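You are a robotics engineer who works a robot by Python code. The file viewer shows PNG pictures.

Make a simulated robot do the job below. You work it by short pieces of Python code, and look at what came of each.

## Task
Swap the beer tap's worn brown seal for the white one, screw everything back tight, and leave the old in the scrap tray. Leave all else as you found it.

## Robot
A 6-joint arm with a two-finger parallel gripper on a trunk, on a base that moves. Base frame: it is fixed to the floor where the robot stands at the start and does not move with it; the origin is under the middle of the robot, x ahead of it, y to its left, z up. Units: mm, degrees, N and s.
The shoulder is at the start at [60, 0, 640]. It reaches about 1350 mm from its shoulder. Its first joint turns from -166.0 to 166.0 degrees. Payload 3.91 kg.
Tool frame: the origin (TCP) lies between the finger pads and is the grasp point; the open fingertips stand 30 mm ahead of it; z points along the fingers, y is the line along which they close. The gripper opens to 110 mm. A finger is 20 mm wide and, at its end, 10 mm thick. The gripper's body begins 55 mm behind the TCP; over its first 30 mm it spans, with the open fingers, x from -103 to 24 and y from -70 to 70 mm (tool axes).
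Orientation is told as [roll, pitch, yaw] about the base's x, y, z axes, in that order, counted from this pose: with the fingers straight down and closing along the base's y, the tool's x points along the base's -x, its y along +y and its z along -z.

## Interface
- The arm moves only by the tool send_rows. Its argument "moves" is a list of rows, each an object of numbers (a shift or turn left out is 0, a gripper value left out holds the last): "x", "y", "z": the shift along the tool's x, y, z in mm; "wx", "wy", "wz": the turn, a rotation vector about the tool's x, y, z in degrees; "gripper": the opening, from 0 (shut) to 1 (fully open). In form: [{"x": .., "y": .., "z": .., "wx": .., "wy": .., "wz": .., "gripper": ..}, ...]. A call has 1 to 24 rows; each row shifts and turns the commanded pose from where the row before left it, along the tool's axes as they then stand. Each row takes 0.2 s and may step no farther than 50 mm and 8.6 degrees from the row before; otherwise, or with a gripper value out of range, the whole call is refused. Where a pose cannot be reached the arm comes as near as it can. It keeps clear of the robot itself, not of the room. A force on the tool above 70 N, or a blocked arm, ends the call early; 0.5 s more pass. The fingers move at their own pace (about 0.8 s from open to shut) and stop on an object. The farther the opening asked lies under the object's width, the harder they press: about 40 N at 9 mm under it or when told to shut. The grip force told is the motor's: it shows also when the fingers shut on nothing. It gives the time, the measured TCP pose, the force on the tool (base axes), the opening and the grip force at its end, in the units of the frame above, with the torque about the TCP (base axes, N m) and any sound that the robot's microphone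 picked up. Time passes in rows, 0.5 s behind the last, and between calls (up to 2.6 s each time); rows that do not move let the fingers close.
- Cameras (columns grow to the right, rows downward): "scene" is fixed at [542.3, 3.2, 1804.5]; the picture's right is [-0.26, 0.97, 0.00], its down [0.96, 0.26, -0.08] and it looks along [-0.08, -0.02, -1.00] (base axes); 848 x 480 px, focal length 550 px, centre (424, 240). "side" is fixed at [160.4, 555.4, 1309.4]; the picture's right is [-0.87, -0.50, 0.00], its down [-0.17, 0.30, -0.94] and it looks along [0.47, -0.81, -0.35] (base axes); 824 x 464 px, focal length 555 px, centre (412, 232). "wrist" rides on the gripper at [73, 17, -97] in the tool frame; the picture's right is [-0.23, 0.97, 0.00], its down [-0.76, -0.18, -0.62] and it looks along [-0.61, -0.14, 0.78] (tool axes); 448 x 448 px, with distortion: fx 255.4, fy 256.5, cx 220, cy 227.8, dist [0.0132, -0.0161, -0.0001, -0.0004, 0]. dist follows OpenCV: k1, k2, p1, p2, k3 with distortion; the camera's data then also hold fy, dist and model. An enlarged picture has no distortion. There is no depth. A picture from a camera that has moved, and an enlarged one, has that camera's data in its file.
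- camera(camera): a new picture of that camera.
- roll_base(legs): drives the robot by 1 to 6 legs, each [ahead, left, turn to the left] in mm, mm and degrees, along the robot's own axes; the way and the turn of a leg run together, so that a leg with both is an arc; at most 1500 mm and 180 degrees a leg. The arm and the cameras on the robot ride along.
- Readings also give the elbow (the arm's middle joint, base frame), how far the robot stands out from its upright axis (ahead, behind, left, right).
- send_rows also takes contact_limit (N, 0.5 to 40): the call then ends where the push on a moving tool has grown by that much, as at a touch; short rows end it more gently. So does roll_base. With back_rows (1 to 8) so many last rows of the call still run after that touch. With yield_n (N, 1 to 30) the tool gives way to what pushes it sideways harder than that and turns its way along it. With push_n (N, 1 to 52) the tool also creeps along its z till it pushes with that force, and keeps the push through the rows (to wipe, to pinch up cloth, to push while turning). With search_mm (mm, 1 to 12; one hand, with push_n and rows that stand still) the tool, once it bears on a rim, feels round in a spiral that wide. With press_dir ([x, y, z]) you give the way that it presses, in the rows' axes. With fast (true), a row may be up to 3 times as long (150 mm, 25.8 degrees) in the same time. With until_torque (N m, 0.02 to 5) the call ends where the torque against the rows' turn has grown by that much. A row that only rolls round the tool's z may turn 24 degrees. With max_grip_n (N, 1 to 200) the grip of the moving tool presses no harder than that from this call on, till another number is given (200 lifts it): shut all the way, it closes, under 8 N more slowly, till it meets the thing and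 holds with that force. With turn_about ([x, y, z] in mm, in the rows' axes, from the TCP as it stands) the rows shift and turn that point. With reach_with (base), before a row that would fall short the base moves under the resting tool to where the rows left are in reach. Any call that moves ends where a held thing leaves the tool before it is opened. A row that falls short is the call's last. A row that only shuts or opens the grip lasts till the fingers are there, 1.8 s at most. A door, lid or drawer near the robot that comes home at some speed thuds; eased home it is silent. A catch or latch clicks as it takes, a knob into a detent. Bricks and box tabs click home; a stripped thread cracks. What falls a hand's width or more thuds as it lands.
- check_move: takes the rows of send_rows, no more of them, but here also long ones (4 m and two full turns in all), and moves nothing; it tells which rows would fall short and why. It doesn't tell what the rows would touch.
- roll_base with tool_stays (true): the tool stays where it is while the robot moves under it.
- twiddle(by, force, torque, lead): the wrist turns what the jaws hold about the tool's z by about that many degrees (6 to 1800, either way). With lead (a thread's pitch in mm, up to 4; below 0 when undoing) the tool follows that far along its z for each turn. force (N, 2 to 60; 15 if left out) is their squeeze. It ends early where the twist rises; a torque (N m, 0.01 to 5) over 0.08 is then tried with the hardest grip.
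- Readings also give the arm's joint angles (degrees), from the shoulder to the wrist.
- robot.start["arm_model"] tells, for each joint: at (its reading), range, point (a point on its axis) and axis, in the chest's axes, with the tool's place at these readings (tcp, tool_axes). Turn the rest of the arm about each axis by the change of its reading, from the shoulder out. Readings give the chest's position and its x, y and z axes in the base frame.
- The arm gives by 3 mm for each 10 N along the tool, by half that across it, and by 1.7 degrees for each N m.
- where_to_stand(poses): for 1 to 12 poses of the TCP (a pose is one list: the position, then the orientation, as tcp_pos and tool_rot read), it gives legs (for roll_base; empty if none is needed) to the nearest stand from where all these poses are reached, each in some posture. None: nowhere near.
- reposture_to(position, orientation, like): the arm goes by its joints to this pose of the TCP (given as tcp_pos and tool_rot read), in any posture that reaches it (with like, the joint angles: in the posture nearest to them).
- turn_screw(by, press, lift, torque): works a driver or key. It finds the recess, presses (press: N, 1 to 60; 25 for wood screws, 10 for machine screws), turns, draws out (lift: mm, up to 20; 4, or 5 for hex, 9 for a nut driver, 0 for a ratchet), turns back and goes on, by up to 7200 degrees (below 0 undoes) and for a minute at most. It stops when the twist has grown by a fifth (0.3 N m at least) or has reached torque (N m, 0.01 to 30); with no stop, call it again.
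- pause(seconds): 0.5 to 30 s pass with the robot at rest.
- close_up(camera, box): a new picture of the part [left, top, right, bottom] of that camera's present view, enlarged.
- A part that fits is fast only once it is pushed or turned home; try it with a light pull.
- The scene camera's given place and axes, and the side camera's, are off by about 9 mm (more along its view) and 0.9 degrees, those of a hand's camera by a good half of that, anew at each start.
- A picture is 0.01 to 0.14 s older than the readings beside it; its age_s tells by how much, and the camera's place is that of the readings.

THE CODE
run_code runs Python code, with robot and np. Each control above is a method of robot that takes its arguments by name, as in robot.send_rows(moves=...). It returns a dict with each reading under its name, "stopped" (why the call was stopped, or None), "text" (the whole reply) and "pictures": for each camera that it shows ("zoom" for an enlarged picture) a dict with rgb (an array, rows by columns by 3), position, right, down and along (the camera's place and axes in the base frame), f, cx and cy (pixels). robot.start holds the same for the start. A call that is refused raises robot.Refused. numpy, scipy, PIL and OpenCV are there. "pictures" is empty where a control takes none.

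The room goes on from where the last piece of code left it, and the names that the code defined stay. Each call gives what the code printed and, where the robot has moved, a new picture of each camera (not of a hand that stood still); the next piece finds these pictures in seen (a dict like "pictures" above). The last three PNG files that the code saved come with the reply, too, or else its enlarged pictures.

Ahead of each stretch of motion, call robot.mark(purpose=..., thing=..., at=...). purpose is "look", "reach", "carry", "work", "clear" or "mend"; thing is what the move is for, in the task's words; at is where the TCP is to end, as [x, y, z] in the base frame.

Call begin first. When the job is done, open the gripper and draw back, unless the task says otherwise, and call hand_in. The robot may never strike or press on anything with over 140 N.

Request:
begin()

```text
The code runs in /workdir/runs/start0.
clock: 0.0
tcp_pos: [632.1, -151.7, 1258.5]
tool_rot: [0.0, 0.0, 0.0]
force: [-0.5, 0.0, 0.4]
moment: [0.0, 0.04, -0.01]
opening: 109.9
gripper_force: 0.0
joint angles: [14.8, 4.5, 0.0, 64.7, 0.0, 110.7, -14.8]
elbow: [150.0, -22.6, 1229.0]
robot x, y, heading: [-0.5, 2.9, 0.1]
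stands out: [741.0, 305.0, 305.0, 305.0]
chest position: [62.6, -0.1, 638.9]
chest axes: [[1.0, 0.0, -0.0032], [0.0, 1.0, 0.0006], [0.0032, -0.0006, 1.0]]
at 0 s; pictures: scene, wrist, side
```

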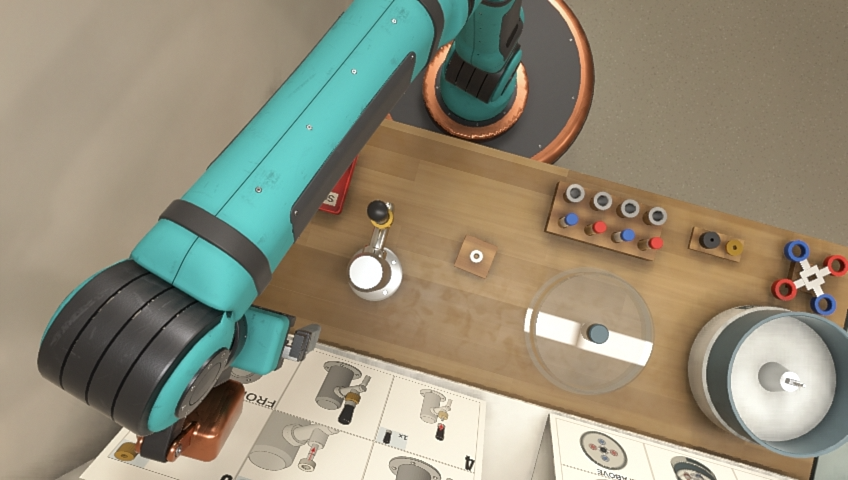

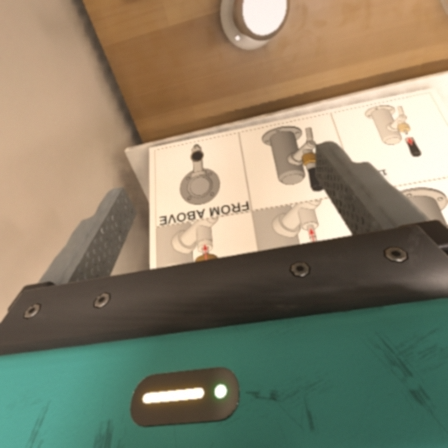

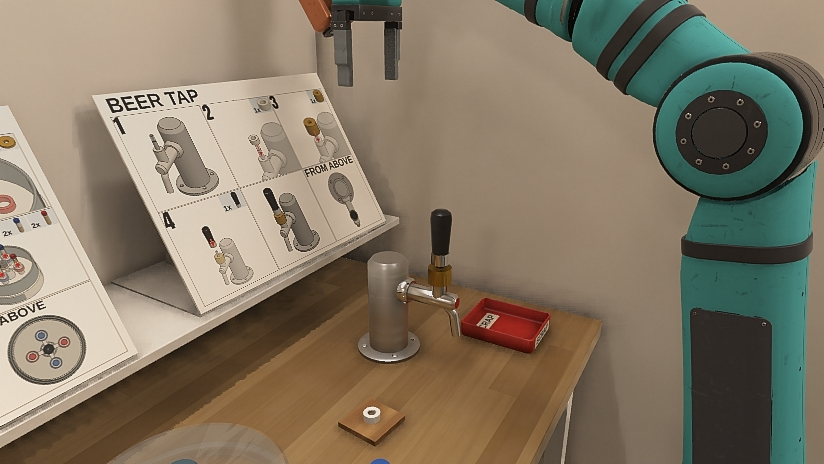

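```python
print(robot.start.keys())
print(robot.start['arm_model'])
for k,v in robot.start['pictures'].items():
    print(k,{a:b for a,b in v.items() if a!='rgb'})
from PIL import Image
def zoom(cam,box,name):
    r=robot.close_up(camera=cam,box=box)
    p=r['pictures']['zoom']
    Image.fromarray(p['rgb']).save(name)
    print(name,p['rgb'].shape,{a:b for a,b in p.items() if a!='rgb'})
    return p
z1=zoom('side',[90,70,250,220],'a.png')
z2=zoom('side',[230,70,390,220],'b.png')
z3=zoom('side',[150,170,390,320],'c.png')
```

```text
dict_keys(['stopped', 'text', 'clock', 'tcp_pos', 'tool_rot', 'force', 'moment', 'opening', 'gripper_force', 'joint angles', 'elbow', 'robot x, y, heading', 'stands out', 'chest position', 'chest axes', 'pictures', 'arm_model'])
{'at': [14.76, 4.45, 0.0, 64.68, 0.03, 110.74, -14.76], 'range': [[-164.0, 164.0], [-84.0, 118.0], [0.0, 0.0], [2.0, 147.0], [-164.0, 164.0], [-115.0, 115.0], [-172.0, 172.0]], 'point': [[-1.5, 0.3, -149.3], [-2.0, 0.4, 0.7], [10.8, -3.0, 178.1], [85.2, -22.8, 588.4], [227.1, -60.2, 694.5], [562.9, -148.7, 828.1], [563.3, -148.8, 758.1]], 'axis': [[0.0032, -0.0006, -1.0], [0.2548, 0.967, 0.0002], [0.0, 0.0, 0.0], [0.2548, 0.967, 0.0002], [0.9024, -0.2379, 0.3592], [0.2547, 0.967, 0.0007], [0.0053, -0.0007, -1.0]], 'slides': [False, False, False, False, False, False, False], 'tcp': [564.0, -148.9, 623.1], 'tool_axes': [[-1.0, 0.0, -0.0053], [0.0, 1.0, -0.0007], [0.0053, -0.0007, -1.0]]}
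scene {'position': array([ 542.3,    3.2, 1804.5]), 'right': array([-0.2588,  0.9659,  0.    ]), 'down': array([ 0.9626,  0.2579, -0.0826]), 'along': array([-0.0798, -0.0214, -0.9966]), 'f': 550.2, 'cx': 424.0, 'cy': 240.0, 'age_s': 0.079}
wrist {'position': array([ 559.5, -132.2, 1354.2]), 'right': array([2.275e-01, 9.738e-01, 7.000e-04]), 'down': array([ 0.7626, -0.1787,  0.6217]), 'along': array([ 0.6055, -0.1408, -0.7833]), 'f': 255.4, 'cx': 220.0, 'cy': 227.8, 'fy': 256.5, 'dist': array([ 0.0132, -0.0161, -0.0001, -0.0004,  0.    ]), 'model': 'radial', 'age_s': 0.094}
side {'position': array([ 160.4,  555.4, 1309.4]), 'right': array([-0.8674, -0.4976,  0.    ]), 'down': array([-0.1724,  0.3004, -0.9381]), 'along': array([ 0.4668, -0.8137, -0.3464]), 'f': 555.2, 'cx': 412.0, 'cy': 232.0, 'age_s': 0.074}
a.png (464, 824, 3) {'position': array([ 160.4,  555.4, 1309.4]), 'right': array([-0.8674, -0.4976,  0.    ]), 'down': array([-0.1724,  0.3004, -0.9381]), 'along': array([ 0.4668, -0.8137, -0.3464]), 'f': 1717.4, 'cx': 1160.6, 'cy': 501.1, 'age_s': 0.074}
b.png (464, 824, 3) {'position': array([ 160.4,  555.4, 1309.4]), 'right': array([-0.8674, -0.4976,  0.    ]), 'down': array([-0.1724,  0.3004, -0.9381]), 'along': array([ 0.4668, -0.8137, -0.3464]), 'f': 1717.4, 'cx': 727.5, 'cy': 501.1, 'age_s': 0.074}
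c.png (464, 824, 3) {'position': array([ 160.4,  555.4, 1309.4]), 'right': array([-0.8674, -0.4976,  0.    ]), 'down': array([-0.1724,  0.3004, -0.9381]), 'along': array([ 0.4668, -0.8137, -0.3464]), 'f': 1717.4, 'cx': 851.3, 'cy': 191.8, 'age_s': 0.074}
at 0 s; pictures: a.png, b.png, c.png
```

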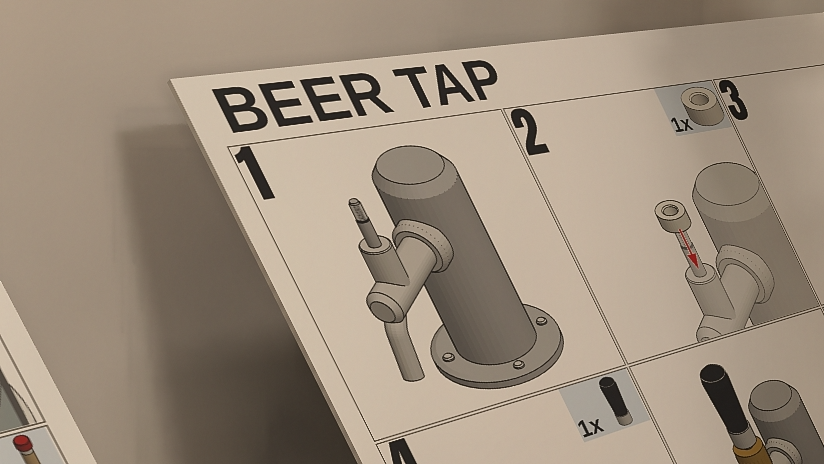

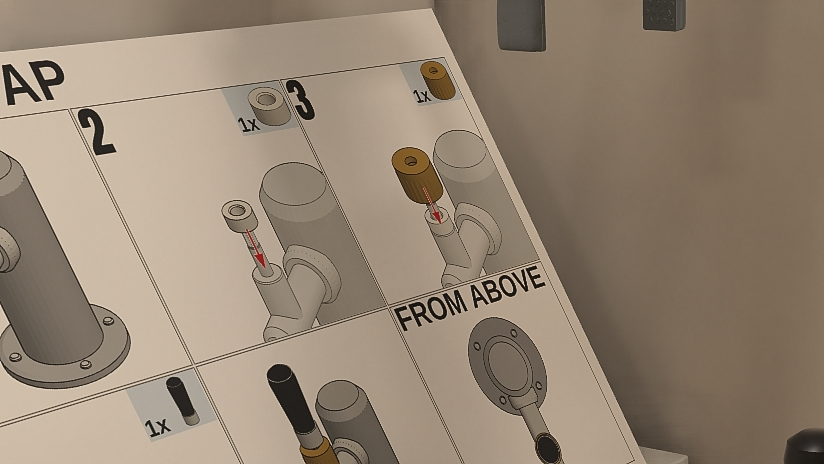

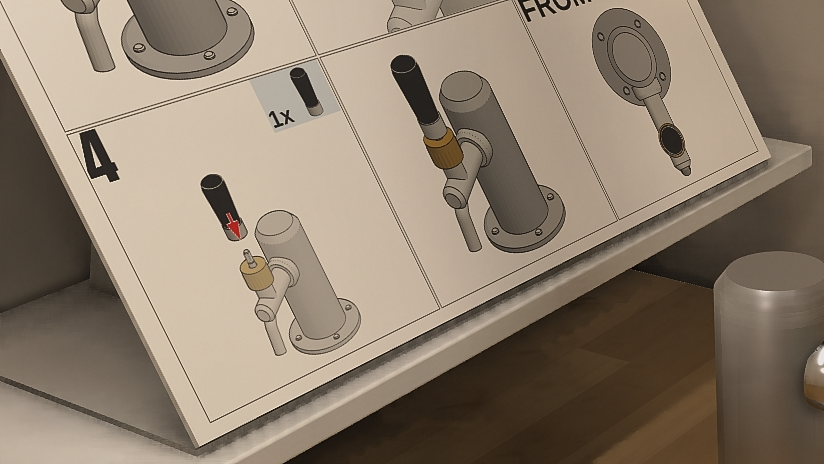

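```python
z1=zoom('side',[370,200,510,290],'a.png')
z2=zoom('side',[370,260,510,345],'b.png')
z3=zoom('side',[300,385,440,460],'c.png')
```

```text
a.png (464, 824, 3) {'position': array([ 160.4,  555.4, 1309.4]), 'right': array([-0.8674, -0.4976,  0.    ]), 'down': array([-0.1724,  0.3004, -0.9381]), 'along': array([ 0.4668, -0.8137, -0.3464]), 'f': 2862.3, 'cx': 267.6, 'cy': 165.0, 'age_s': 0.074}
b.png (464, 824, 3) {'position': array([ 160.4,  555.4, 1309.4]), 'right': array([-0.8674, -0.4976,  0.    ]), 'down': array([-0.1724,  0.3004, -0.9381]), 'along': array([ 0.4668, -0.8137, -0.3464]), 'f': 3030.6, 'cx': 259.2, 'cy': -152.8, 'age_s': 0.074}
c.png (464, 824, 3) {'position': array([ 160.4,  555.4, 1309.4]), 'right': array([-0.8674, -0.4976,  0.    ]), 'down': array([-0.1724,  0.3004, -0.9381]), 'along': array([ 0.4668, -0.8137, -0.3464]), 'f': 3267.6, 'cx': 659.2, 'cy': -889.2, 'age_s': 0.074}
at 0 s; pictures: a.png, b.png, c.png
```

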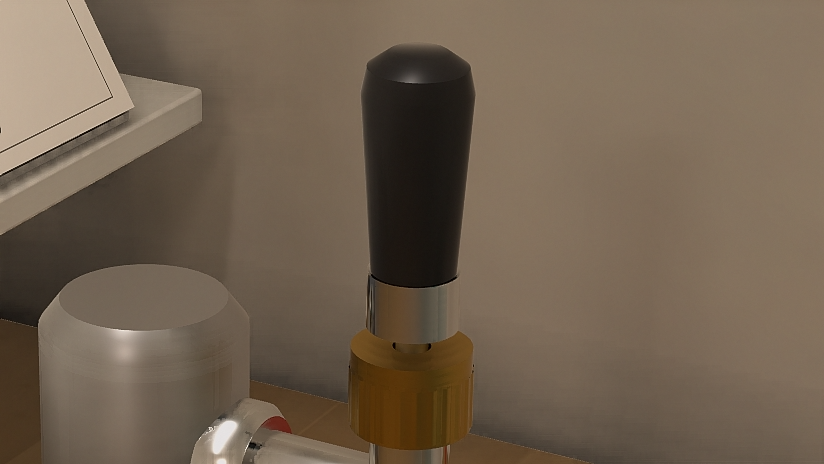

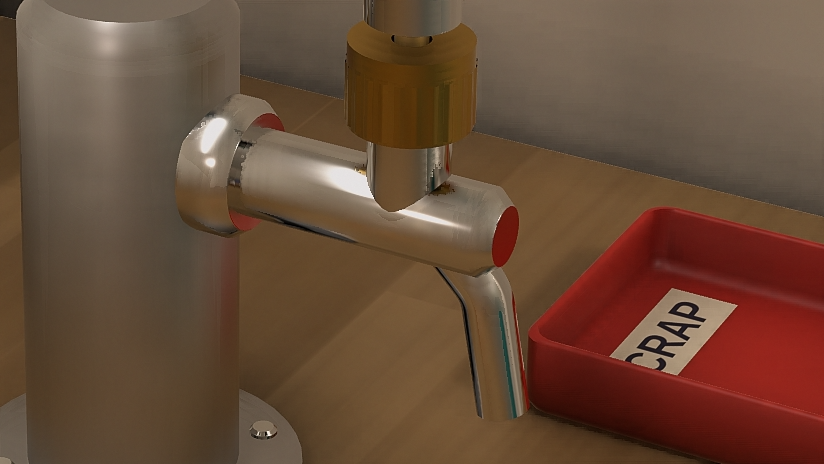

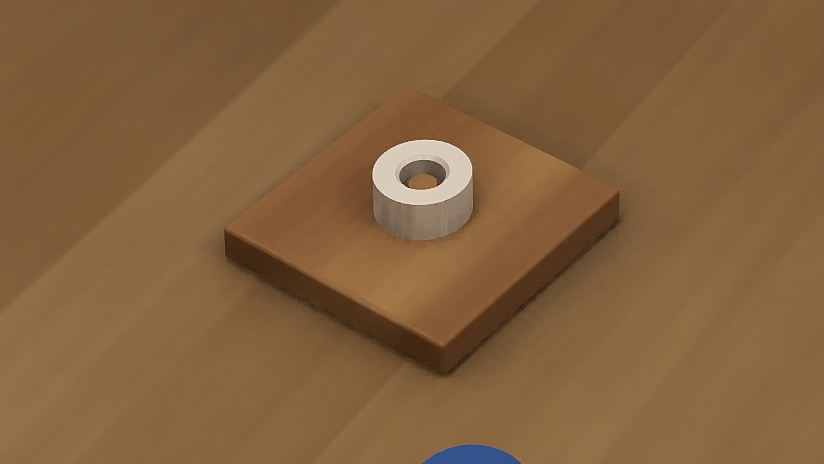

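```python
s1=zoom('scene',[310,190,450,310],'a.png')
s2=zoom('scene',[410,220,550,300],'b.png')
s3=zoom('scene',[260,130,460,245],'c.png')
```

```text
a.png (480, 848, 3) {'position': array([ 542.3,    3.2, 1804.5]), 'right': array([-0.2588,  0.9659,  0.    ]), 'down': array([ 0.9626,  0.2579, -0.0826]), 'along': array([-0.0798, -0.0214, -0.9966]), 'f': 2201.0, 'cx': 600.0, 'cy': 200.0, 'age_s': 0.079}
b.png (480, 848, 3) {'position': array([ 542.3,    3.2, 1804.5]), 'right': array([-0.2588,  0.9659,  0.    ]), 'down': array([ 0.9626,  0.2579, -0.0826]), 'along': array([-0.0798, -0.0214, -0.9966]), 'f': 3301.4, 'cx': 88.0, 'cy': 120.0, 'age_s': 0.079}
c.png (480, 848, 3) {'position': array([ 542.3,    3.2, 1804.5]), 'right': array([-0.2588,  0.9659,  0.    ]), 'down': array([ 0.9626,  0.2579, -0.0826]), 'along': array([-0.0798, -0.0214, -0.9966]), 'f': 2296.7, 'cx': 691.1, 'cy': 459.1, 'age_s': 0.079}
at 0 s; pictures: a.png, b.png, c.png
```

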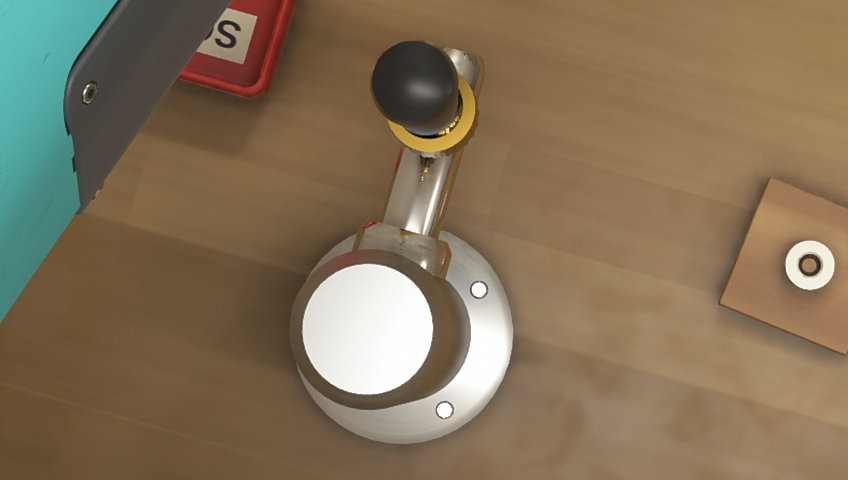

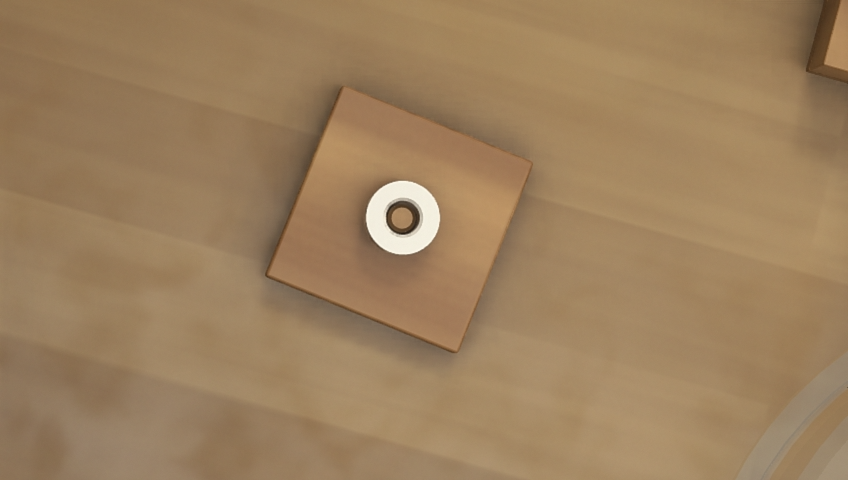

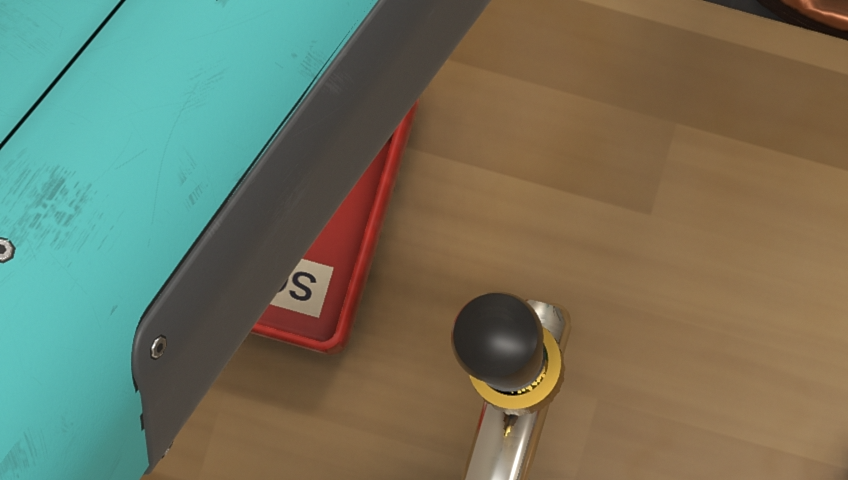

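```python
import cv2
from scipy.spatial.transform import Rotation as Rot
def ray(p,u,v):
    if 'dist' in p:
        K=np.array([[p['f'],0,p['cx']],[0,p['fy'],p['cy']],[0,0,1]])
        x,y=cv2.undistortPoints(np.array([[[u,v]]],float),K,np.array(p['dist']))[0,0]
    else:
        x=(u-p['cx'])/p['f']; y=(v-p['cy'])/p.get('fy',p['f'])
    d=p['along']+x*p['right']+y*p['down']
    return np.array(p['position'],float), d/np.linalg.norm(d)
def tri(*rays):
    A=np.zeros((3,3));b=np.zeros(3)
    for o,d in rays:
        M=np.eye(3)-np.outer(d,d);A+=M;b+=M@o
    X=np.linalg.solve(A,b)
    return X,[round(float(np.linalg.norm(np.cross(X-o,d))),1) for o,d in rays]
def atz(r,z):
    o,d=r; return o+d*(z-o[2])/d[2]
def proj(p,X):
    d=np.array(X,float)-p['position']; z=d@p['along']
    x=d@p['right']/z;y=d@p['down']/z
    if 'dist' in p:
        k1,k2,p1,p2,k3=p['dist'];r2=x*x+y*y;s=1+k1*r2+k2*r2*r2
        x,y=x*s+2*p1*x*y+p2*(r2+2*x*x),y*s+p1*(r2+2*y*y)+2*p2*x*y
    return np.array([p['cx']+p['f']*x,p['cy']+p.get('fy',p['f'])*y])
np.set_printoptions(precision=2,suppress=True)
print('handle top',tri(ray(z1,418.5,52),ray(s1,413,82)))
print('tower top',tri(ray(z1,144,297),ray(s1,368,329)))
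print('seal top',tri(ray(z3,423,172),ray(s2,403,217.5)))
print('block corners',tri(ray(z3,443,347),ray(s2,532,161)),tri(ray(z3,225,229),ray(s2,457,352)),tri(ray(z3,620,189),ray(s2,343,86)),tri(ray(z3,412,86),ray(s2,266,275)))
print('collar top',tri(ray(z1,412,347),ray(s1,432,109)))
print('tray corner',tri(ray(z2,533,335),ray(s3,337,348)))
```

```text
handle top (array([ 469.71,  -78.13, 1081.97]), [8.1, 8.1])
tower top (array([553.4 , -78.76, 995.15]), [9.6, 9.6])
seal top (array([478.17,  82.56, 862.16]), [9.4, 9.4])
block corners (array([451.95, 115.18, 852.49]), [9.3, 9.3]) (array([510.78, 108.44, 852.44]), [9.5, 9.5]) (array([445.36,  56.65, 853.12]), [9.4, 9.4]) (array([503.66,  49.32, 852.66]), [9.3, 9.3])
collar top (array([469.03, -78.04, 999.04]), [8.9, 8.9])
tray corner (array([ 469.74, -163.33,  872.75]), [9.8, 9.8])
at 0 s; pictures: none, as the robot has not moved
```

```python
g1=zoom('side',[300,10,440,90],'a.png')
g2=zoom('scene',[220,290,360,390],'b.png')
w1=zoom('wrist',[190,0,320,100],'c.png')
for sy in (-1,1):
  for y in (55,65):
    for x in (-10,10):
        X=[632.1+x,-151.7+sy*y,1228.5]
        print(X,proj(g1,X),proj(g2,X))
print(proj(w1,[553.4,-78.8,995]))
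```

```text
a.png (464, 824, 3) {'position': array([ 160.4,  555.4, 1309.4]), 'right': array([-0.87, -0.5 ,  0.  ]), 'down': array([-0.17,  0.3 , -0.94]), 'along': array([ 0.47, -0.81, -0.35]), 'f': 3220.0, 'cx': 655.6, 'cy': 1287.6, 'age_s': 0.074}
b.png (480, 848, 3) {'position': array([ 542.3,    3.2, 1804.5]), 'right': array([-0.26,  0.97,  0.  ]), 'down': array([ 0.96,  0.26, -0.08]), 'along': array([-0.08, -0.02, -1.  ]), 'f': 2641.2, 'cx': 1067.2, 'cy': -240.0, 'age_s': 0.079}
c.png (448, 448, 3) {'position': array([ 559.5, -132.2, 1354.2]), 'right': array([0.23, 0.97, 0.  ]), 'down': array([ 0.76, -0.18,  0.62]), 'along': array([ 0.61, -0.14, -0.78]), 'f': 878.8, 'cx': 102.8, 'cy': 811.3, 'age_s': 0.094}
[622.1, -206.7, 1228.5] [576.35 420.25] [35.98 84.33]
[642.1, -206.7, 1228.5] [513.21 416.81] [  9.13 174.36]
[622.1, -216.7, 1228.5] [595.46 417.25] [-8.21 72.31]
[642.1, -216.7, 1228.5] [532.71 413.87] [-35.17 162.27]
[622.1, -96.69999999999999, 1228.5] [339.52 457.41] [524.2  217.17]
[642.1, -96.69999999999999, 1228.5] [271.99 453.13] [498.62 307.94]
[622.1, -86.69999999999999, 1228.5] [315.24 461.22] [568.79 229.3 ]
[642.1, -86.69999999999999, 1228.5] [247.29 456.85] [543.32 320.14]
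[266.63  38.68]
at 0 s; pictures: a.png, b.png, c.png
```

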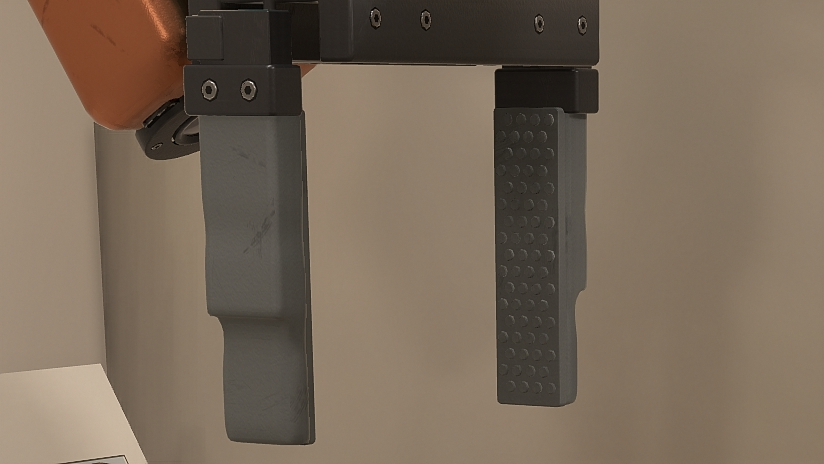

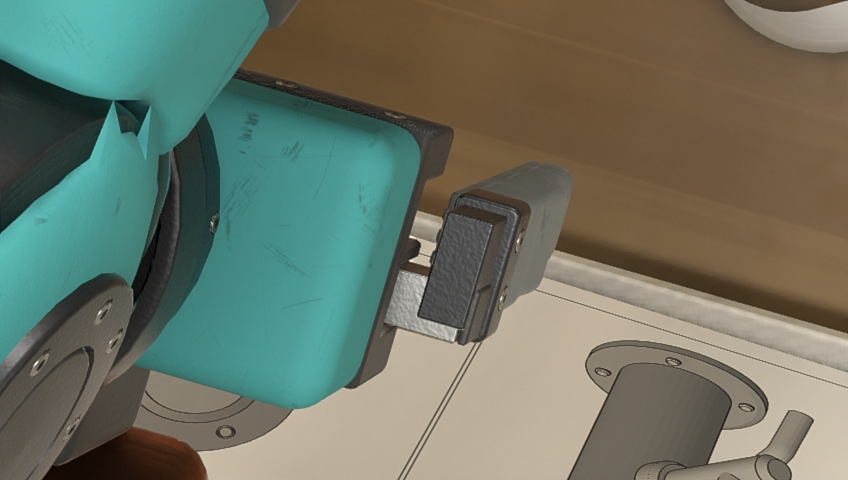

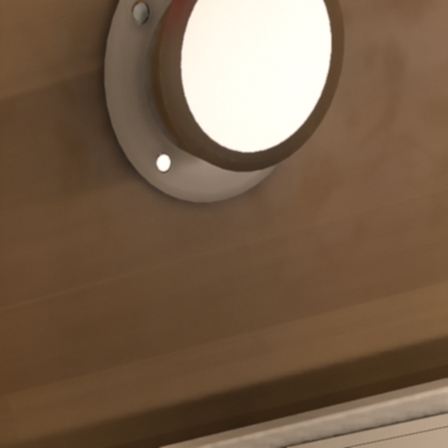

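```python
def toolR(rpy):
    return Rot.from_euler('xyz',rpy,degrees=True).as_matrix()@np.diag([-1.,1,-1])
def zoom(cam,box,name=None):
    r=robot.close_up(camera=cam,box=[int(b) for b in box])
    p=r['pictures']['zoom']; p['cam']=cam
    if name: Image.fromarray(p['rgb']).save(name)
    return p
for p in (z1,z2,z3,g1): p['cam']='side'
for p in (s1,s2,s3,g2): p['cam']='scene'
w1['cam']='wrist'
wf1=zoom('wrist',[40,170,160,290]);wf2=zoom('wrist',[300,125,420,245])
st=robot.start
T0=np.array(st['tcp_pos']);R0=toolR(st['tool_rot'])
ims=[]
for p,sy in ((wf1,-1),(wf2,1)):
    im=cv2.resize(p['rgb'],None,fx=2,fy=2,interpolation=cv2.INTER_CUBIC)
    im=np.clip(im.astype(float)*1.5,0,255).astype(np.uint8)
    pts=[proj(p,T0+R0@np.array([x,sy*55,z])) for x,z in ((10,-30),(10,30),(-10,30),(-10,-30))]
    print(np.array(pts))
    cv2.polylines(im,[np.round(np.array(pts)*2).astype(np.int32)],False,(255,0,0),1)
    ims.append(im)
Image.fromarray(np.hstack(ims)).save('a.png')
z4=zoom('side',[340,320,450,375],'b.png')
r=robot.camera(camera='wrist');print(r['text'],r.keys())
```

```text
[[113.08 409.31]
 [291.74 104.32]
 [348.11 204.6 ]
 [212.44 518.7 ]]
[[252.41 388.79]
 [ 55.37 116.42]
 [ 55.76 240.03]
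 [228.26 538.42]]
taken dict_keys(['stopped', 'text', 'taken', 'pictures'])
at 0 s; pictures: a.png, b.png
```

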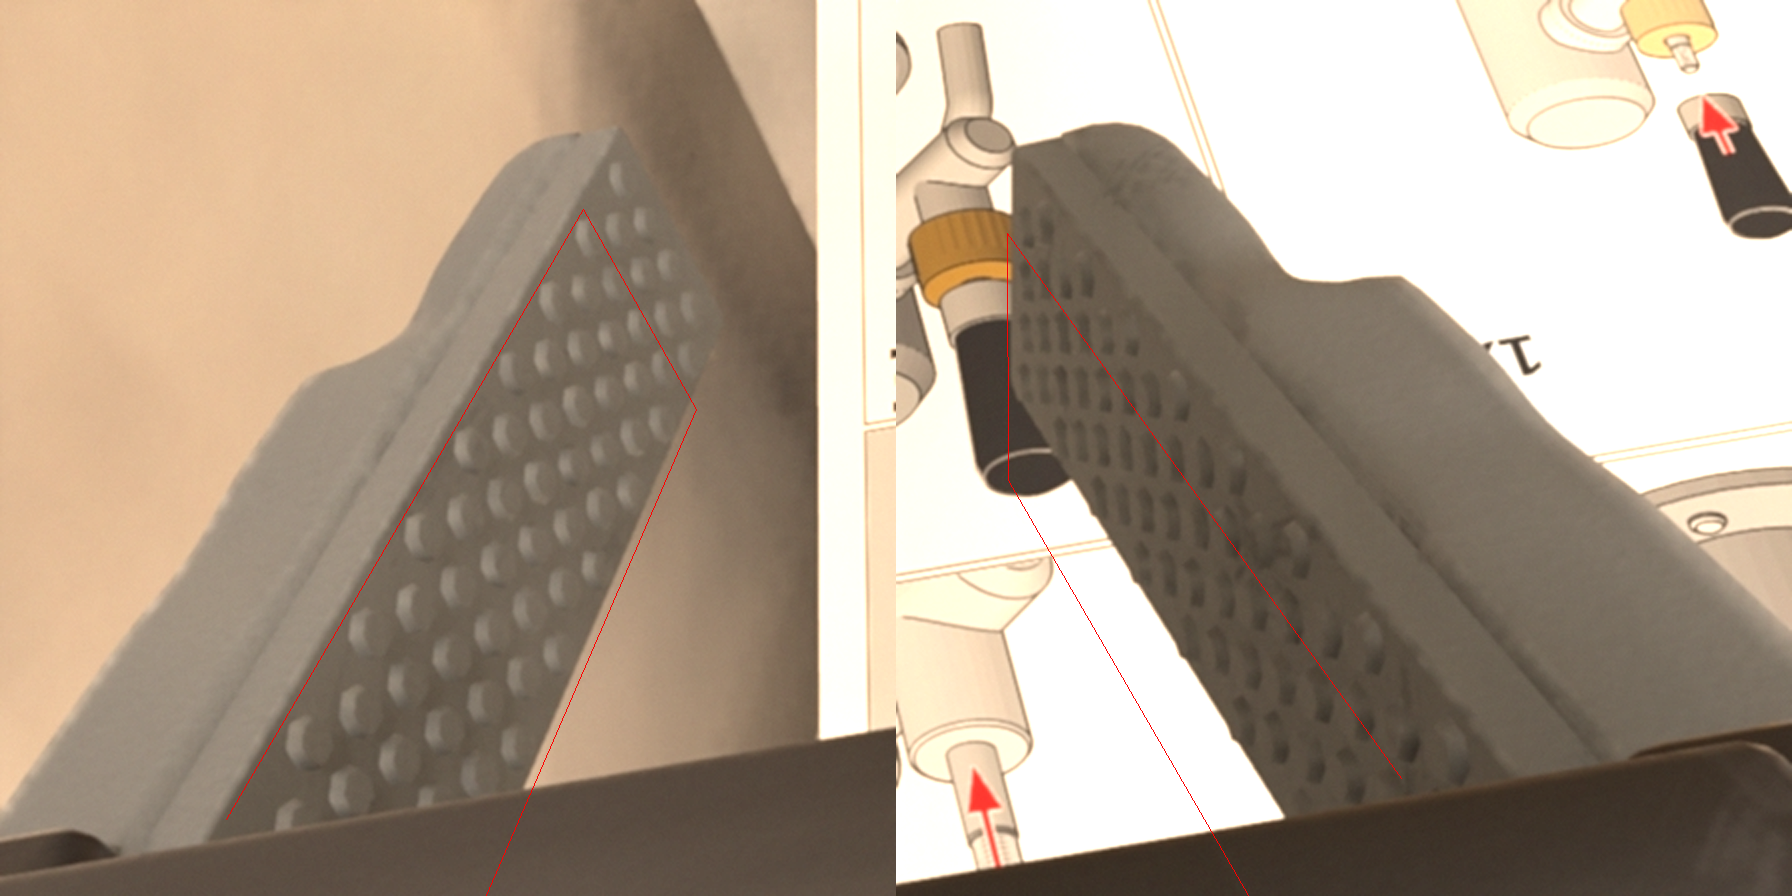

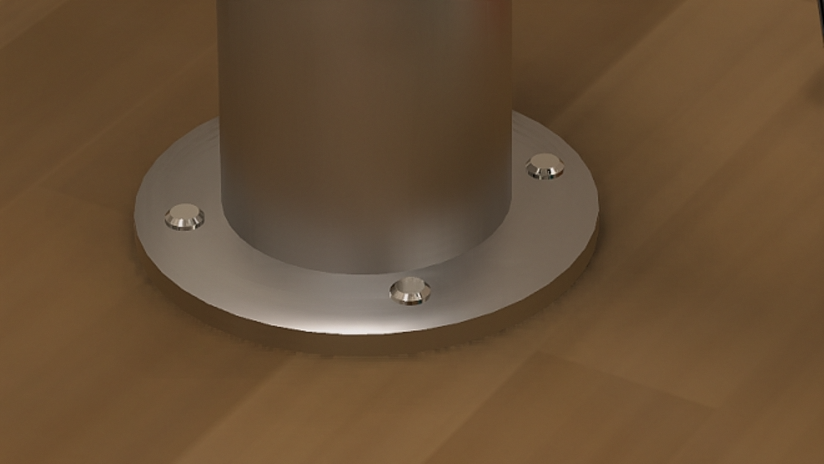

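```python
from scipy.optimize import least_squares
CAMS=['scene','side','wrist']
corr={c:np.zeros(6) for c in CAMS}
def fix(p,c=None):
    c=corr[p['cam']] if c is None else c
    R=np.column_stack([p['right'],p['down'],p['along']])
    R2=R@Rot.from_rotvec(np.radians(c[3:])).as_matrix()
    q=dict(p);q['position']=np.array(p['position'])+R@c[:3];q['right'],q['down'],q['along']=R2.T
    return q
OBS=[] # (pic, name or xyz, u, v, sigma px)
def ob(p,n,u,v,s=2): OBS.append(({k:w for k,w in p.items() if k!='rgb'},n,u,v,s))
tp=lambda x,y,z:T0+R0@np.array([x,y,z])
ob(wf1,tp(10,-55,30),310,63.5,4);ob(wf1,tp(-10,-55,30),362,161,4)
ob(wf2,tp(10,55,30),59,73,4);ob(wf2,tp(-10,55,30),58,196,4)
ob(g1,tp(10,-55,30),560,407,3);ob(g1,tp(-10,-55,30),498,403,3);ob(g1,tp(10,55,30),316,443,5)
ob(g2,tp(10,65,30),577,170,8)
ob(z1,'htop',418.5,52,4);ob(s1,'htop',413,82,3)
ob(z1,'tower',144,297);ob(s1,'tower',368,329);ob(w1,'tower',256,57,3)
ob(z3,'seal',423,172);ob(s2,'seal',403,217.5)
for n,a,b in (('b1',(443,347),(532,161)),('b2',(225,229),(457,352)),('b3',(620,189),(343,86)),('b4',(412,86),(266,275))):
    ob(z3,n,*a,3);ob(s2,n,*b,3)
ob(z1,'ctop',412,347,3);ob(s1,'ctop',432,109,3)
ob(z4,'bolt1',410.5,285);ob(s1,'bolt1',479,289.5)
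ob(z4,'bolt2',184,211);ob(s1,'bolt2',444.5,410)
PRI=[] # (name, axis, value, sigma)
PTS={}
def bundle(verbose=True):
    names=sorted({o[1] for o in OBS if isinstance(o[1],str)})
    x0=[corr[c] for c in CAMS]
    for n in names:
        x0.append(tri(*[ray(fix(o[0]),o[2],o[3]) for o in OBS if isinstance(o[1],str) and o[1]==n])[0])
    x0=np.concatenate(x0)
    def res(x):
        cc={c:x[6*i:6*i+6] for i,c in enumerate(CAMS)}
        P={n:x[18+3*i:21+3*i] for i,n in enumerate(names)}
        out=[]
        for p,n,u,v,s in OBS:
            X=P[n] if isinstance(n,str) else n
            out+=list((proj(fix(p,cc[p['cam']]),X)-[u,v])/s)
        for c,k in zip(CAMS,(1,1,.6)):
            out+=list(cc[c]/(k*np.array([5,5,8,.55,.55,.55])))
        for n,a,val,s in PRI: out.append((P[n][a]-val)/s)
        return np.array(out)
    s=least_squares(res,x0,loss='soft_l1',f_scale=2)
    C=np.linalg.inv(s.jac.T@s.jac);sd=np.sqrt(np.diag(C))
    for i,c in enumerate(CAMS):
        corr[c]=s.x[6*i:6*i+6];print(c,corr[c],sd[6*i:6*i+6])
    for i,n in enumerate(names):
        PTS[n]=s.x[18+3*i:21+3*i];print(n,PTS[n],sd[18+3*i:21+3*i])
    r=res(s.x)
    for i,o in enumerate(OBS):
        e=r[2*i:2*i+2]
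        if np.abs(e).max()>1.5: print('  resid',o[0]['cam'],o[1],e*o[4])
bundle()
sc=dict(st['pictures']['scene'],cam='scene');sd_=dict(st['pictures']['side'],cam='side');wr=dict(st['pictures']['wrist'],cam='wrist')
print('shelf corner',tri(ray(fix(z1),201,89),ray(fix(wr),125,149)))
print('tray corner',tri(ray(fix(z2),533,335),ray(fix(s3),337,348)))
```

```text
scene [-0.59  3.64 -2.55 -0.73 -0.14 -0.6 ] [3.71 3.62 5.8  0.29 0.29 0.32]
side [ 1.15  0.37  3.96 -0.12  0.28 -0.24] [3.83 4.11 6.74 0.27 0.26 0.27]
wrist [-1.45  6.56 -2.95 -0.17 -0.02  0.04] [0.94 0.83 0.83 0.29 0.3  0.22]
b1 [458.59 111.93 845.51] [2.47 2.64 4.29]
b2 [517.94 105.3  845.5 ] [2.39 2.55 4.18]
b3 [452.04  52.89 845.91] [2.35 2.42 4.12]
b4 [510.84  45.63 845.5 ] [2.25 2.32 4.04]
bolt1 [533.87 -56.17 847.61] [2.03 2.09 3.76]
bolt2 [588.29 -56.26 847.56] [2.07 2.05 3.75]
ctop [475.59 -82.43 992.91] [1.68 1.85 2.54]
htop [ 475.84  -82.18 1076.6 ] [1.52 1.66 2.03]
seal [485.04  79.14 855.23] [2.26 2.38 3.98]
tower [560.89 -83.06 988.97] [1.3  1.3  2.33]
shelf corner (array([ 682.06, -317.92,  961.18]), [0.7, 0.7])
tray corner (array([ 477.38, -169.23,  864.48]), [0.7, 0.7])
at 0 s; pictures: none, as the robot has not moved
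```

```python
last=dict(robot.start)
LOG=[]
def keep(r,show=True):
    global last
    last=r;LOG.append({k:v for k,v in r.items() if k!='pictures'})
    if show:
        skip=('elbow','robot x','stands out','chest')
        print(' | '.join(l for l in r['text'].split('\n') if not l.startswith(skip)))
    return r
def pose(): return np.array(last['tcp_pos'],float),toolR(last['tool_rot'])
def plan(wps,rpy=None,grip=None,step=38,rnd=25,g_from=0.0,rot_span=(0,1),nmin=2):
    P0,Ra=pose();Rb=Ra if rpy is None else toolR(rpy)
    W=[P0]+[np.array(w,float) for w in wps]
    pts=[W[0]]
    for i in range(1,len(W)-1):
        a,b,c=W[i-1],W[i],W[i+1]
        r1=min(rnd,np.linalg.norm(a-b)*.5);r2=min(rnd,np.linalg.norm(c-b)*.5)
        p=b+(a-b)/np.linalg.norm(a-b)*r1;q=b+(c-b)/np.linalg.norm(c-b)*r2
        pts+=[(1-t)**2*p+2*t*(1-t)*b+t*t*q for t in np.linspace(0,1,12)]
    pts.append(W[-1]);pts=np.array(pts)
    s=np.r_[0,np.cumsum(np.linalg.norm(np.diff(pts,axis=0),axis=1))]
    rv=Rot.from_matrix(Ra.T@Rb).as_rotvec()
    n=nmin
    while True:
        w=np.minimum(1,np.minimum(np.arange(n)+1,n-np.arange(n))/2.5);u=np.cumsum(w)/w.sum()
        rows=[];Pp,Rp=P0,Ra;ok=True
        for k,t in enumerate(u):
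            P=np.array([np.interp(t*s[-1],s,pts[:,j]) for j in range(3)])
            R=Ra@Rot.from_rotvec(rv*np.clip((t-rot_span[0])/(rot_span[1]-rot_span[0]),0,1)).as_matrix()
            d=Rp.T@(P-Pp);wv=np.degrees(Rot.from_matrix(Rp.T@R).as_rotvec())
            if np.linalg.norm(d)>step or np.linalg.norm(wv)>8.4: ok=False;break
            row=dict(zip(('x','y','z','wx','wy','wz'),map(float,np.r_[d,wv])))
            if grip is not None and t>=g_from: row['gripper']=grip/110
            rows.append(row);Pp,Rp=P,R
        if ok: return rows
        n+=1
def go(wps,rpy=None,grip=None,kw={},**k):
    rows=plan(wps,rpy,grip,**k)
    for i in range(0,len(rows),24):
        r=keep(robot.send_rows(moves=rows[i:i+24],**kw))
        if r['stopped']: print('STOPPED',r['stopped']);break
    return r
def zat(cam,X,half,name=None):
    p=dict(robot.camera(camera=cam)['pictures'][cam],cam=cam)
    u,v=proj(fix(p),X);H,W=p['rgb'].shape[:2]
    hx=half*W/H
    u=np.clip(u,hx,W-hx);v=np.clip(v,half,H-half)
    return zoom(cam,[u-hx,v-half,u+hx,v+half],name)
print(robot.where_to_stand(poses=[[476,-82,1058,0,0,0],[476,-82,1000,0,0,0],[485,79,876,0,0,0],[370,140,900,0,0,0],[410,35,870,0,0,0],[420,-220,890,0,0,0]])['text'])
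rows=plan([[476,-82,1175],[476,-82,1130]],[0,0,0],55)
print(len(rows),robot.check_move(moves=rows)['text'])
robot.mark(purpose='reach',thing="beer tap's handle",at=[476,-82,1058])
keep(robot.send_rows(moves=rows))
T1,R1=pose()
a1=zat('side',[476,-82,1085],45,'a.png');a2=zat('wrist',[476,-82,1060],80,'b.png');a3=zoom('wrist',[0,0,448,300],'c.png')
```

```text
legs: []
8 every row is in reach
clock: 2.9 | tcp_pos: [476.8, -81.0, 1131.0] | tool_rot: [0.1, 0.1, 0.0] | force: [-0.1, 1.0, 0.5] | moment: [-0.03, -0.02, 0.02] | opening: 55.7 | gripper_force: 0.0 | joint angles: [11.0, -15.6, 0.0, 98.5, 0.0, 97.2, -11.0] | joints allow a turn about the tool's z of: [180.0, -160.0]
at 3 s; pictures: scene, wrist, side, a.png, b.png, c.png
```

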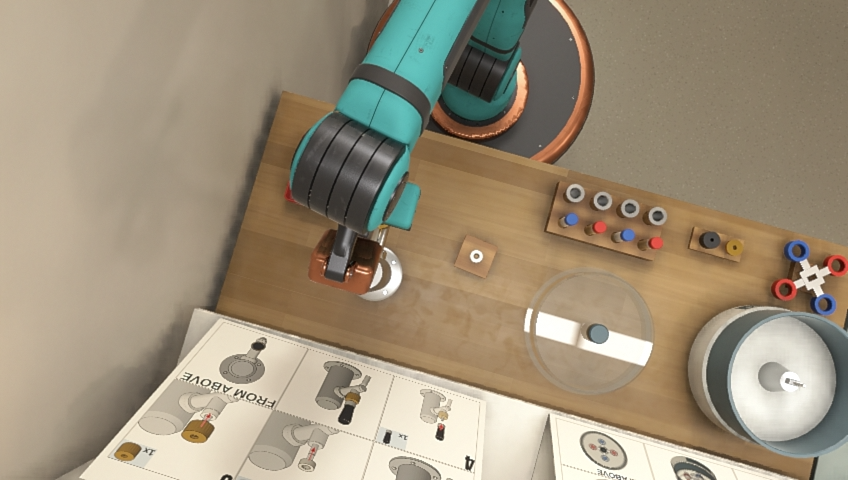

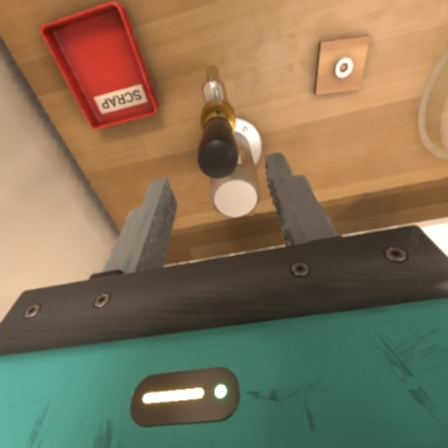

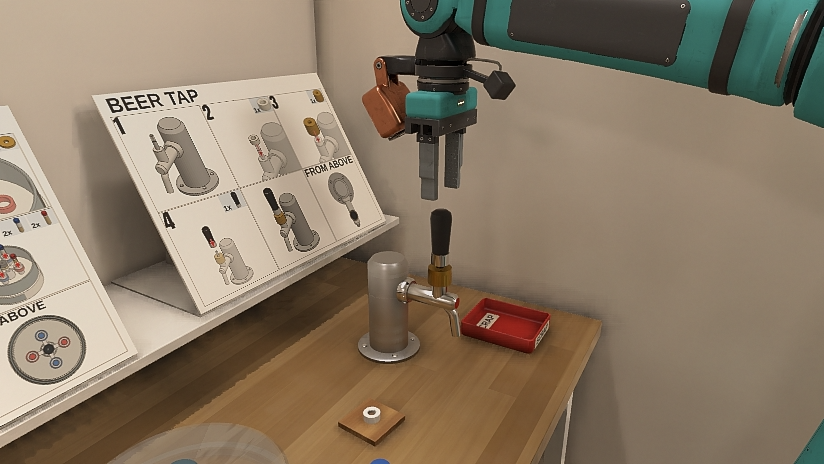

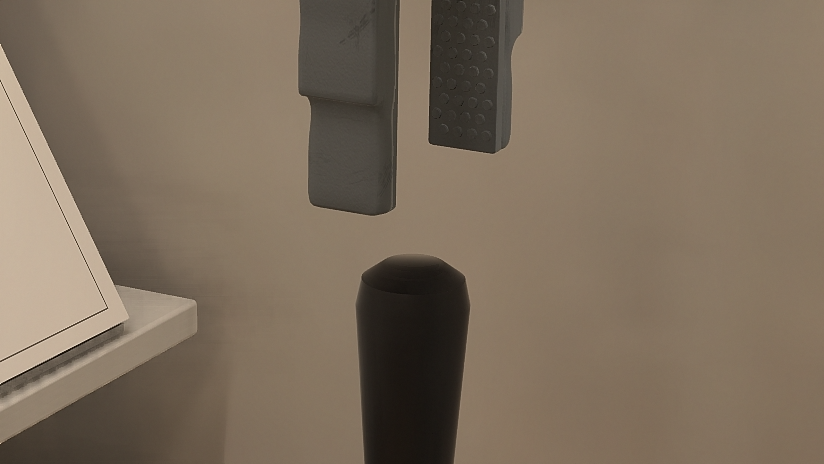

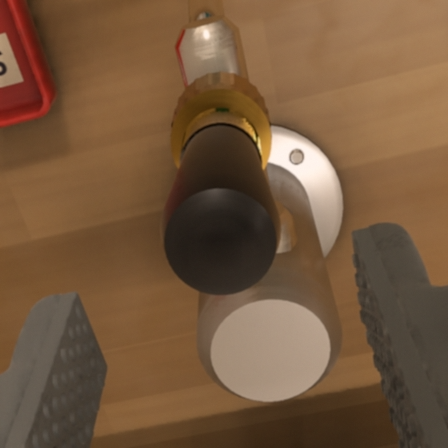

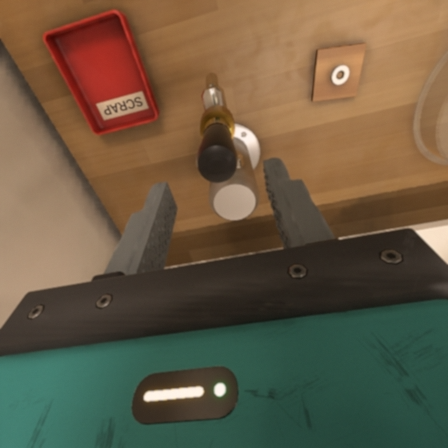

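```python
a4=zoom('wrist',[305,28,380,103])
a5=zoom('wrist',[35,0,170,135])
a6=zoom('wrist',[175,95,265,185])
def up(p,k=2,g=1.0):
    im=cv2.resize(p['rgb'],None,fx=k,fy=k,interpolation=cv2.INTER_CUBIC)
    return (255*(im/255.)**(1/g)).astype(np.uint8)
Image.fromarray(up(a4)).save('a.png');Image.fromarray(up(a5)).save('b.png');Image.fromarray(up(a6,2,1.6)).save('c.png')
for p in (a2,a4,a5): print(R1.T@(p['position']-T1),R1.T@p['along'])
print(R0.T@(wr['position']-T0))
print(last['robot x, y, heading'],last['chest position'],last['chest axes'])
```

```text
[ 73.57  18.27 -96.14] [-0.61 -0.14  0.78]
[ 73.57  18.27 -96.14] [-0.61 -0.14  0.78]
[ 73.57  18.27 -96.14] [-0.61 -0.14  0.78]
[ 72.6  19.5 -95.7]
[-0.5, 2.9, 0.1] [61.3, -0.8, 639.8] [[1.0, 0.0, -0.0016], [0.0, 1.0, 0.0001], [0.0016, -0.0001, 1.0]]
at 3 s; pictures: a.png, b.png, c.png
```

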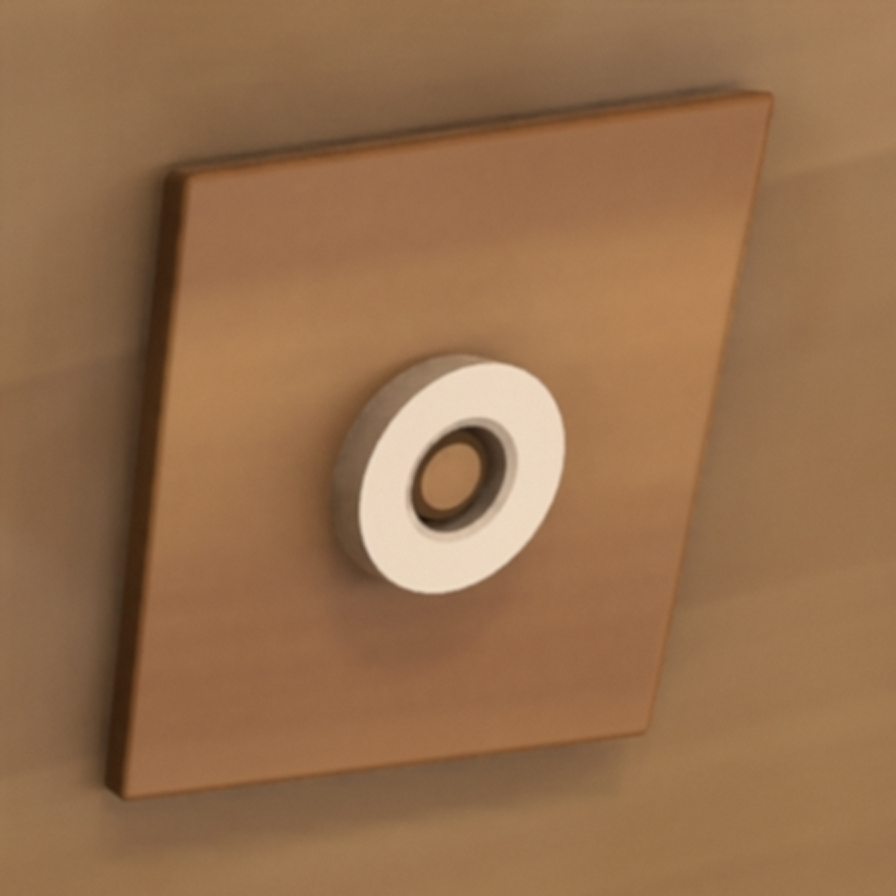

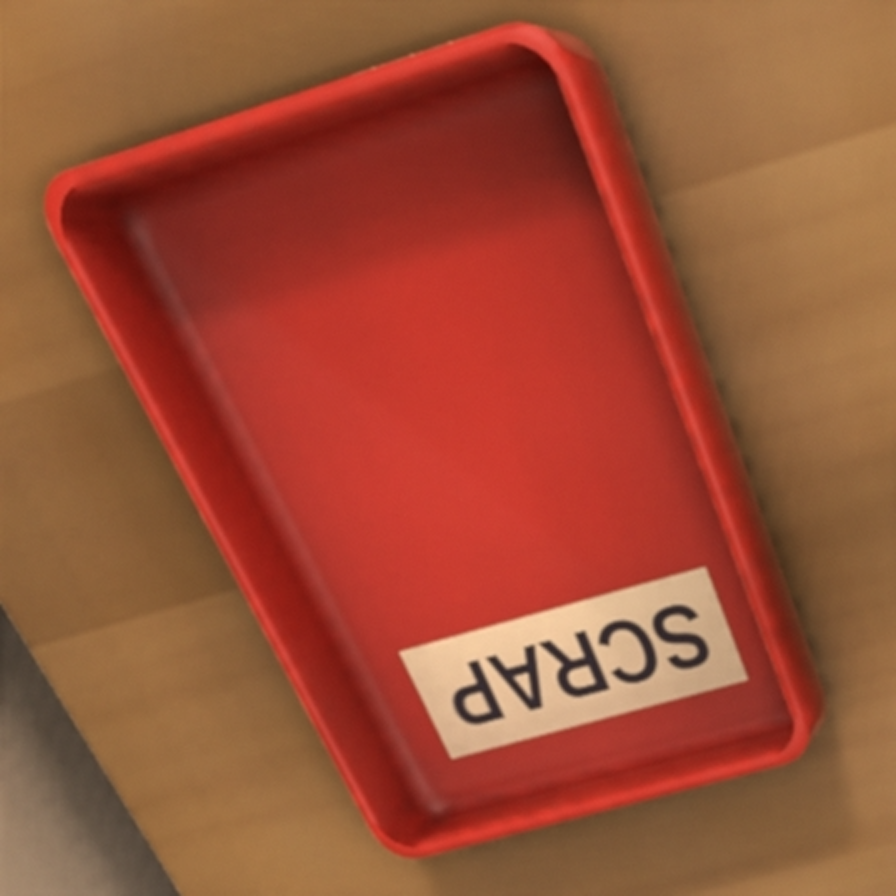

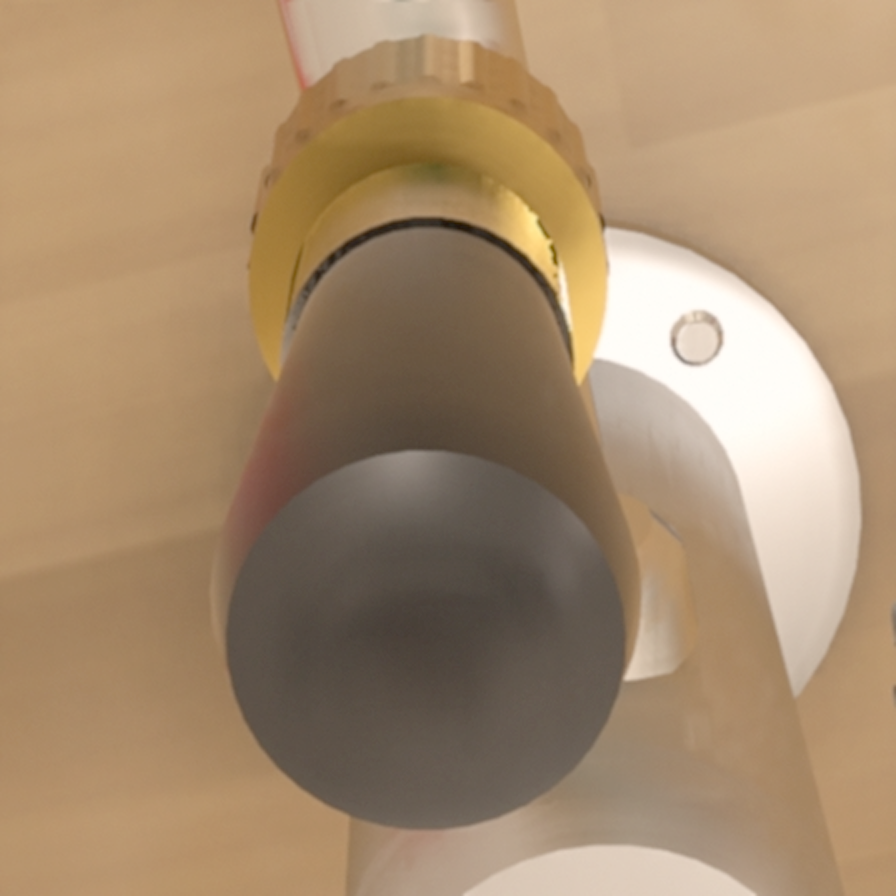

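```python
MR=R0.T@np.column_stack([wr['right'],wr['down'],wr['along']]);MP=np.array([73.,18.5,-96])
cmd=[np.array([476.,-82,1130]),toolR([0,0,0])]
def onhand(p,c=None):
    c=c or cmd
    p['position']=c[0]+c[1]@MP;p['right'],p['down'],p['along']=(c[1]@MR).T
    return p
for p in (a2,a4,a5,a6): onhand(p)
for o in OBS:
    if o[0]['cam']=='wrist': onhand(o[0],[T0,R0])
tq=lambda x,y,z:cmd[0]+cmd[1]@np.array([x,y,z])
h=55.3/2
ob(a1,tq(10,-h,30),495,153.5,1.5);ob(a1,tq(-10,-h,30),429,145.5,1.5);ob(a1,tq(10,h,30),395.5,209,2)
ob(a2,tq(10,-h,30),77,292,1.5);ob(a2,tq(-10,-h,30),107,367,1.5);ob(a2,tq(10,h,30),353,230,1.5)
ob(a2,'tower',270.5,351,1.5);ob(a6,'bolt1',349,170.5,2)
ob(a4,'seal',231,239,2)
for n,(u,v) in dict(b1=(774,95),b2=(647,733),b3=(187,175),b4=(124,798)).items(): ob(a4,n,u/2,v/2,3)
ob(a6,'hrim',213,320,2);ob(z1,'hrim',418.5,66,2);ob(a1,'hrim',413.5,278,2)
ob(a6,'ctop',214,143,3)
ob(a5,'lab1',225,379,2);ob(z2,'lab1',672,288,2);ob(a5,'lab2',200,326,2);ob(z2,'lab2',738,305,2)
ob(a5,'lab3',353,283.5,2);ob(s3,'lab3',334,267,2);ob(a5,'lab4',374,340,2);ob(s3,'lab4',319,318,2)
bundle()
print('tray rim',[atz(ray(fix(a5),u/2,v/2),864) for u,v in ((45,185),(540,20),(815,755),(395,860))])
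print('table edge',[atz(ray(fix(sc),u,v),836) for u,v in ((283,91),(550,165))])
print('rack',[atz(ray(fix(sc),u,v),836) for u,v in ((545,231),(558,181))],'lid',atz(ray(fix(sc),525,325),850))
```

```text
scene [-0.96  1.71  1.96 -0.9  -0.15 -0.68] [3.18 3.25 3.12 0.23 0.23 0.25]
side [ 4.82  0.23  1.87 -0.18  0.   -0.14] [2.48 2.79 2.82 0.22 0.19 0.15]
wrist [-0.35  6.64 -2.42 -0.17 -0.01  0.  ] [0.69 0.59 0.65 0.21 0.23 0.14]
b1 [459.48 111.3  842.94] [1.14 1.19 1.8 ]
b2 [518.75 104.86 843.11] [1.28 1.2  1.83]
b3 [452.73  52.3  843.55] [1.06 1.11 1.78]
b4 [511.59  45.58 843.7 ] [1.21 1.15 1.82]
bolt1 [534.63 -56.13 845.94] [1.21 1.17 1.81]
bolt2 [589.21 -55.96 846.09] [1.46 1.41 1.91]
ctop [475.75 -82.57 991.78] [0.71 0.73 1.17]
hrim [ 474.77  -81.95 1072.12] [0.39 0.36 0.54]
htop [ 476.01  -82.31 1075.82] [1.01 1.29 1.24]
lab1 [ 467.5  -253.83  841.44] [1.42 2.45 2.74]
lab2 [ 445.35 -253.37  841.71] [1.34 2.37 2.69]
lab3 [ 445.35 -182.55  844.17] [1.19 2.2  6.65]
lab4 [ 467.56 -183.02  842.62] [1.29 2.05 5.98]
seal [485.66  78.63 852.95] [1.09 1.08 1.64]
tower [560.93 -82.73 987.82] [0.89 0.83 0.97]
  resid side [ 486.   -109.65 1100.  ] [-2.44 -1.53]
  resid wrist [ 466.   -109.65 1100.  ] [ 0.57 -2.87]
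  resid wrist [ 486.   -109.65 1100.  ] [2.71 2.19]
  resid wrist [ 466.    -54.35 1100.  ] [-4.13 -0.24]
tray rim [array([ 362.85, -263.45,  864.  ]), array([ 362.75, -169.77,  864.  ]), array([ 480.81, -168.58,  864.  ]), array([ 480.25, -265.  ,  864.  ])]
table edge [array([ 292.54, -332.32,  836.  ]), array([293.1 , 162.94, 836.  ])]
rack [array([409.18, 184.52, 836.  ]), array([317.  , 183.91, 836.  ])] lid [576.92 190.31 850.  ]
at 3 s; pictures: none, as the robot has not moved
```

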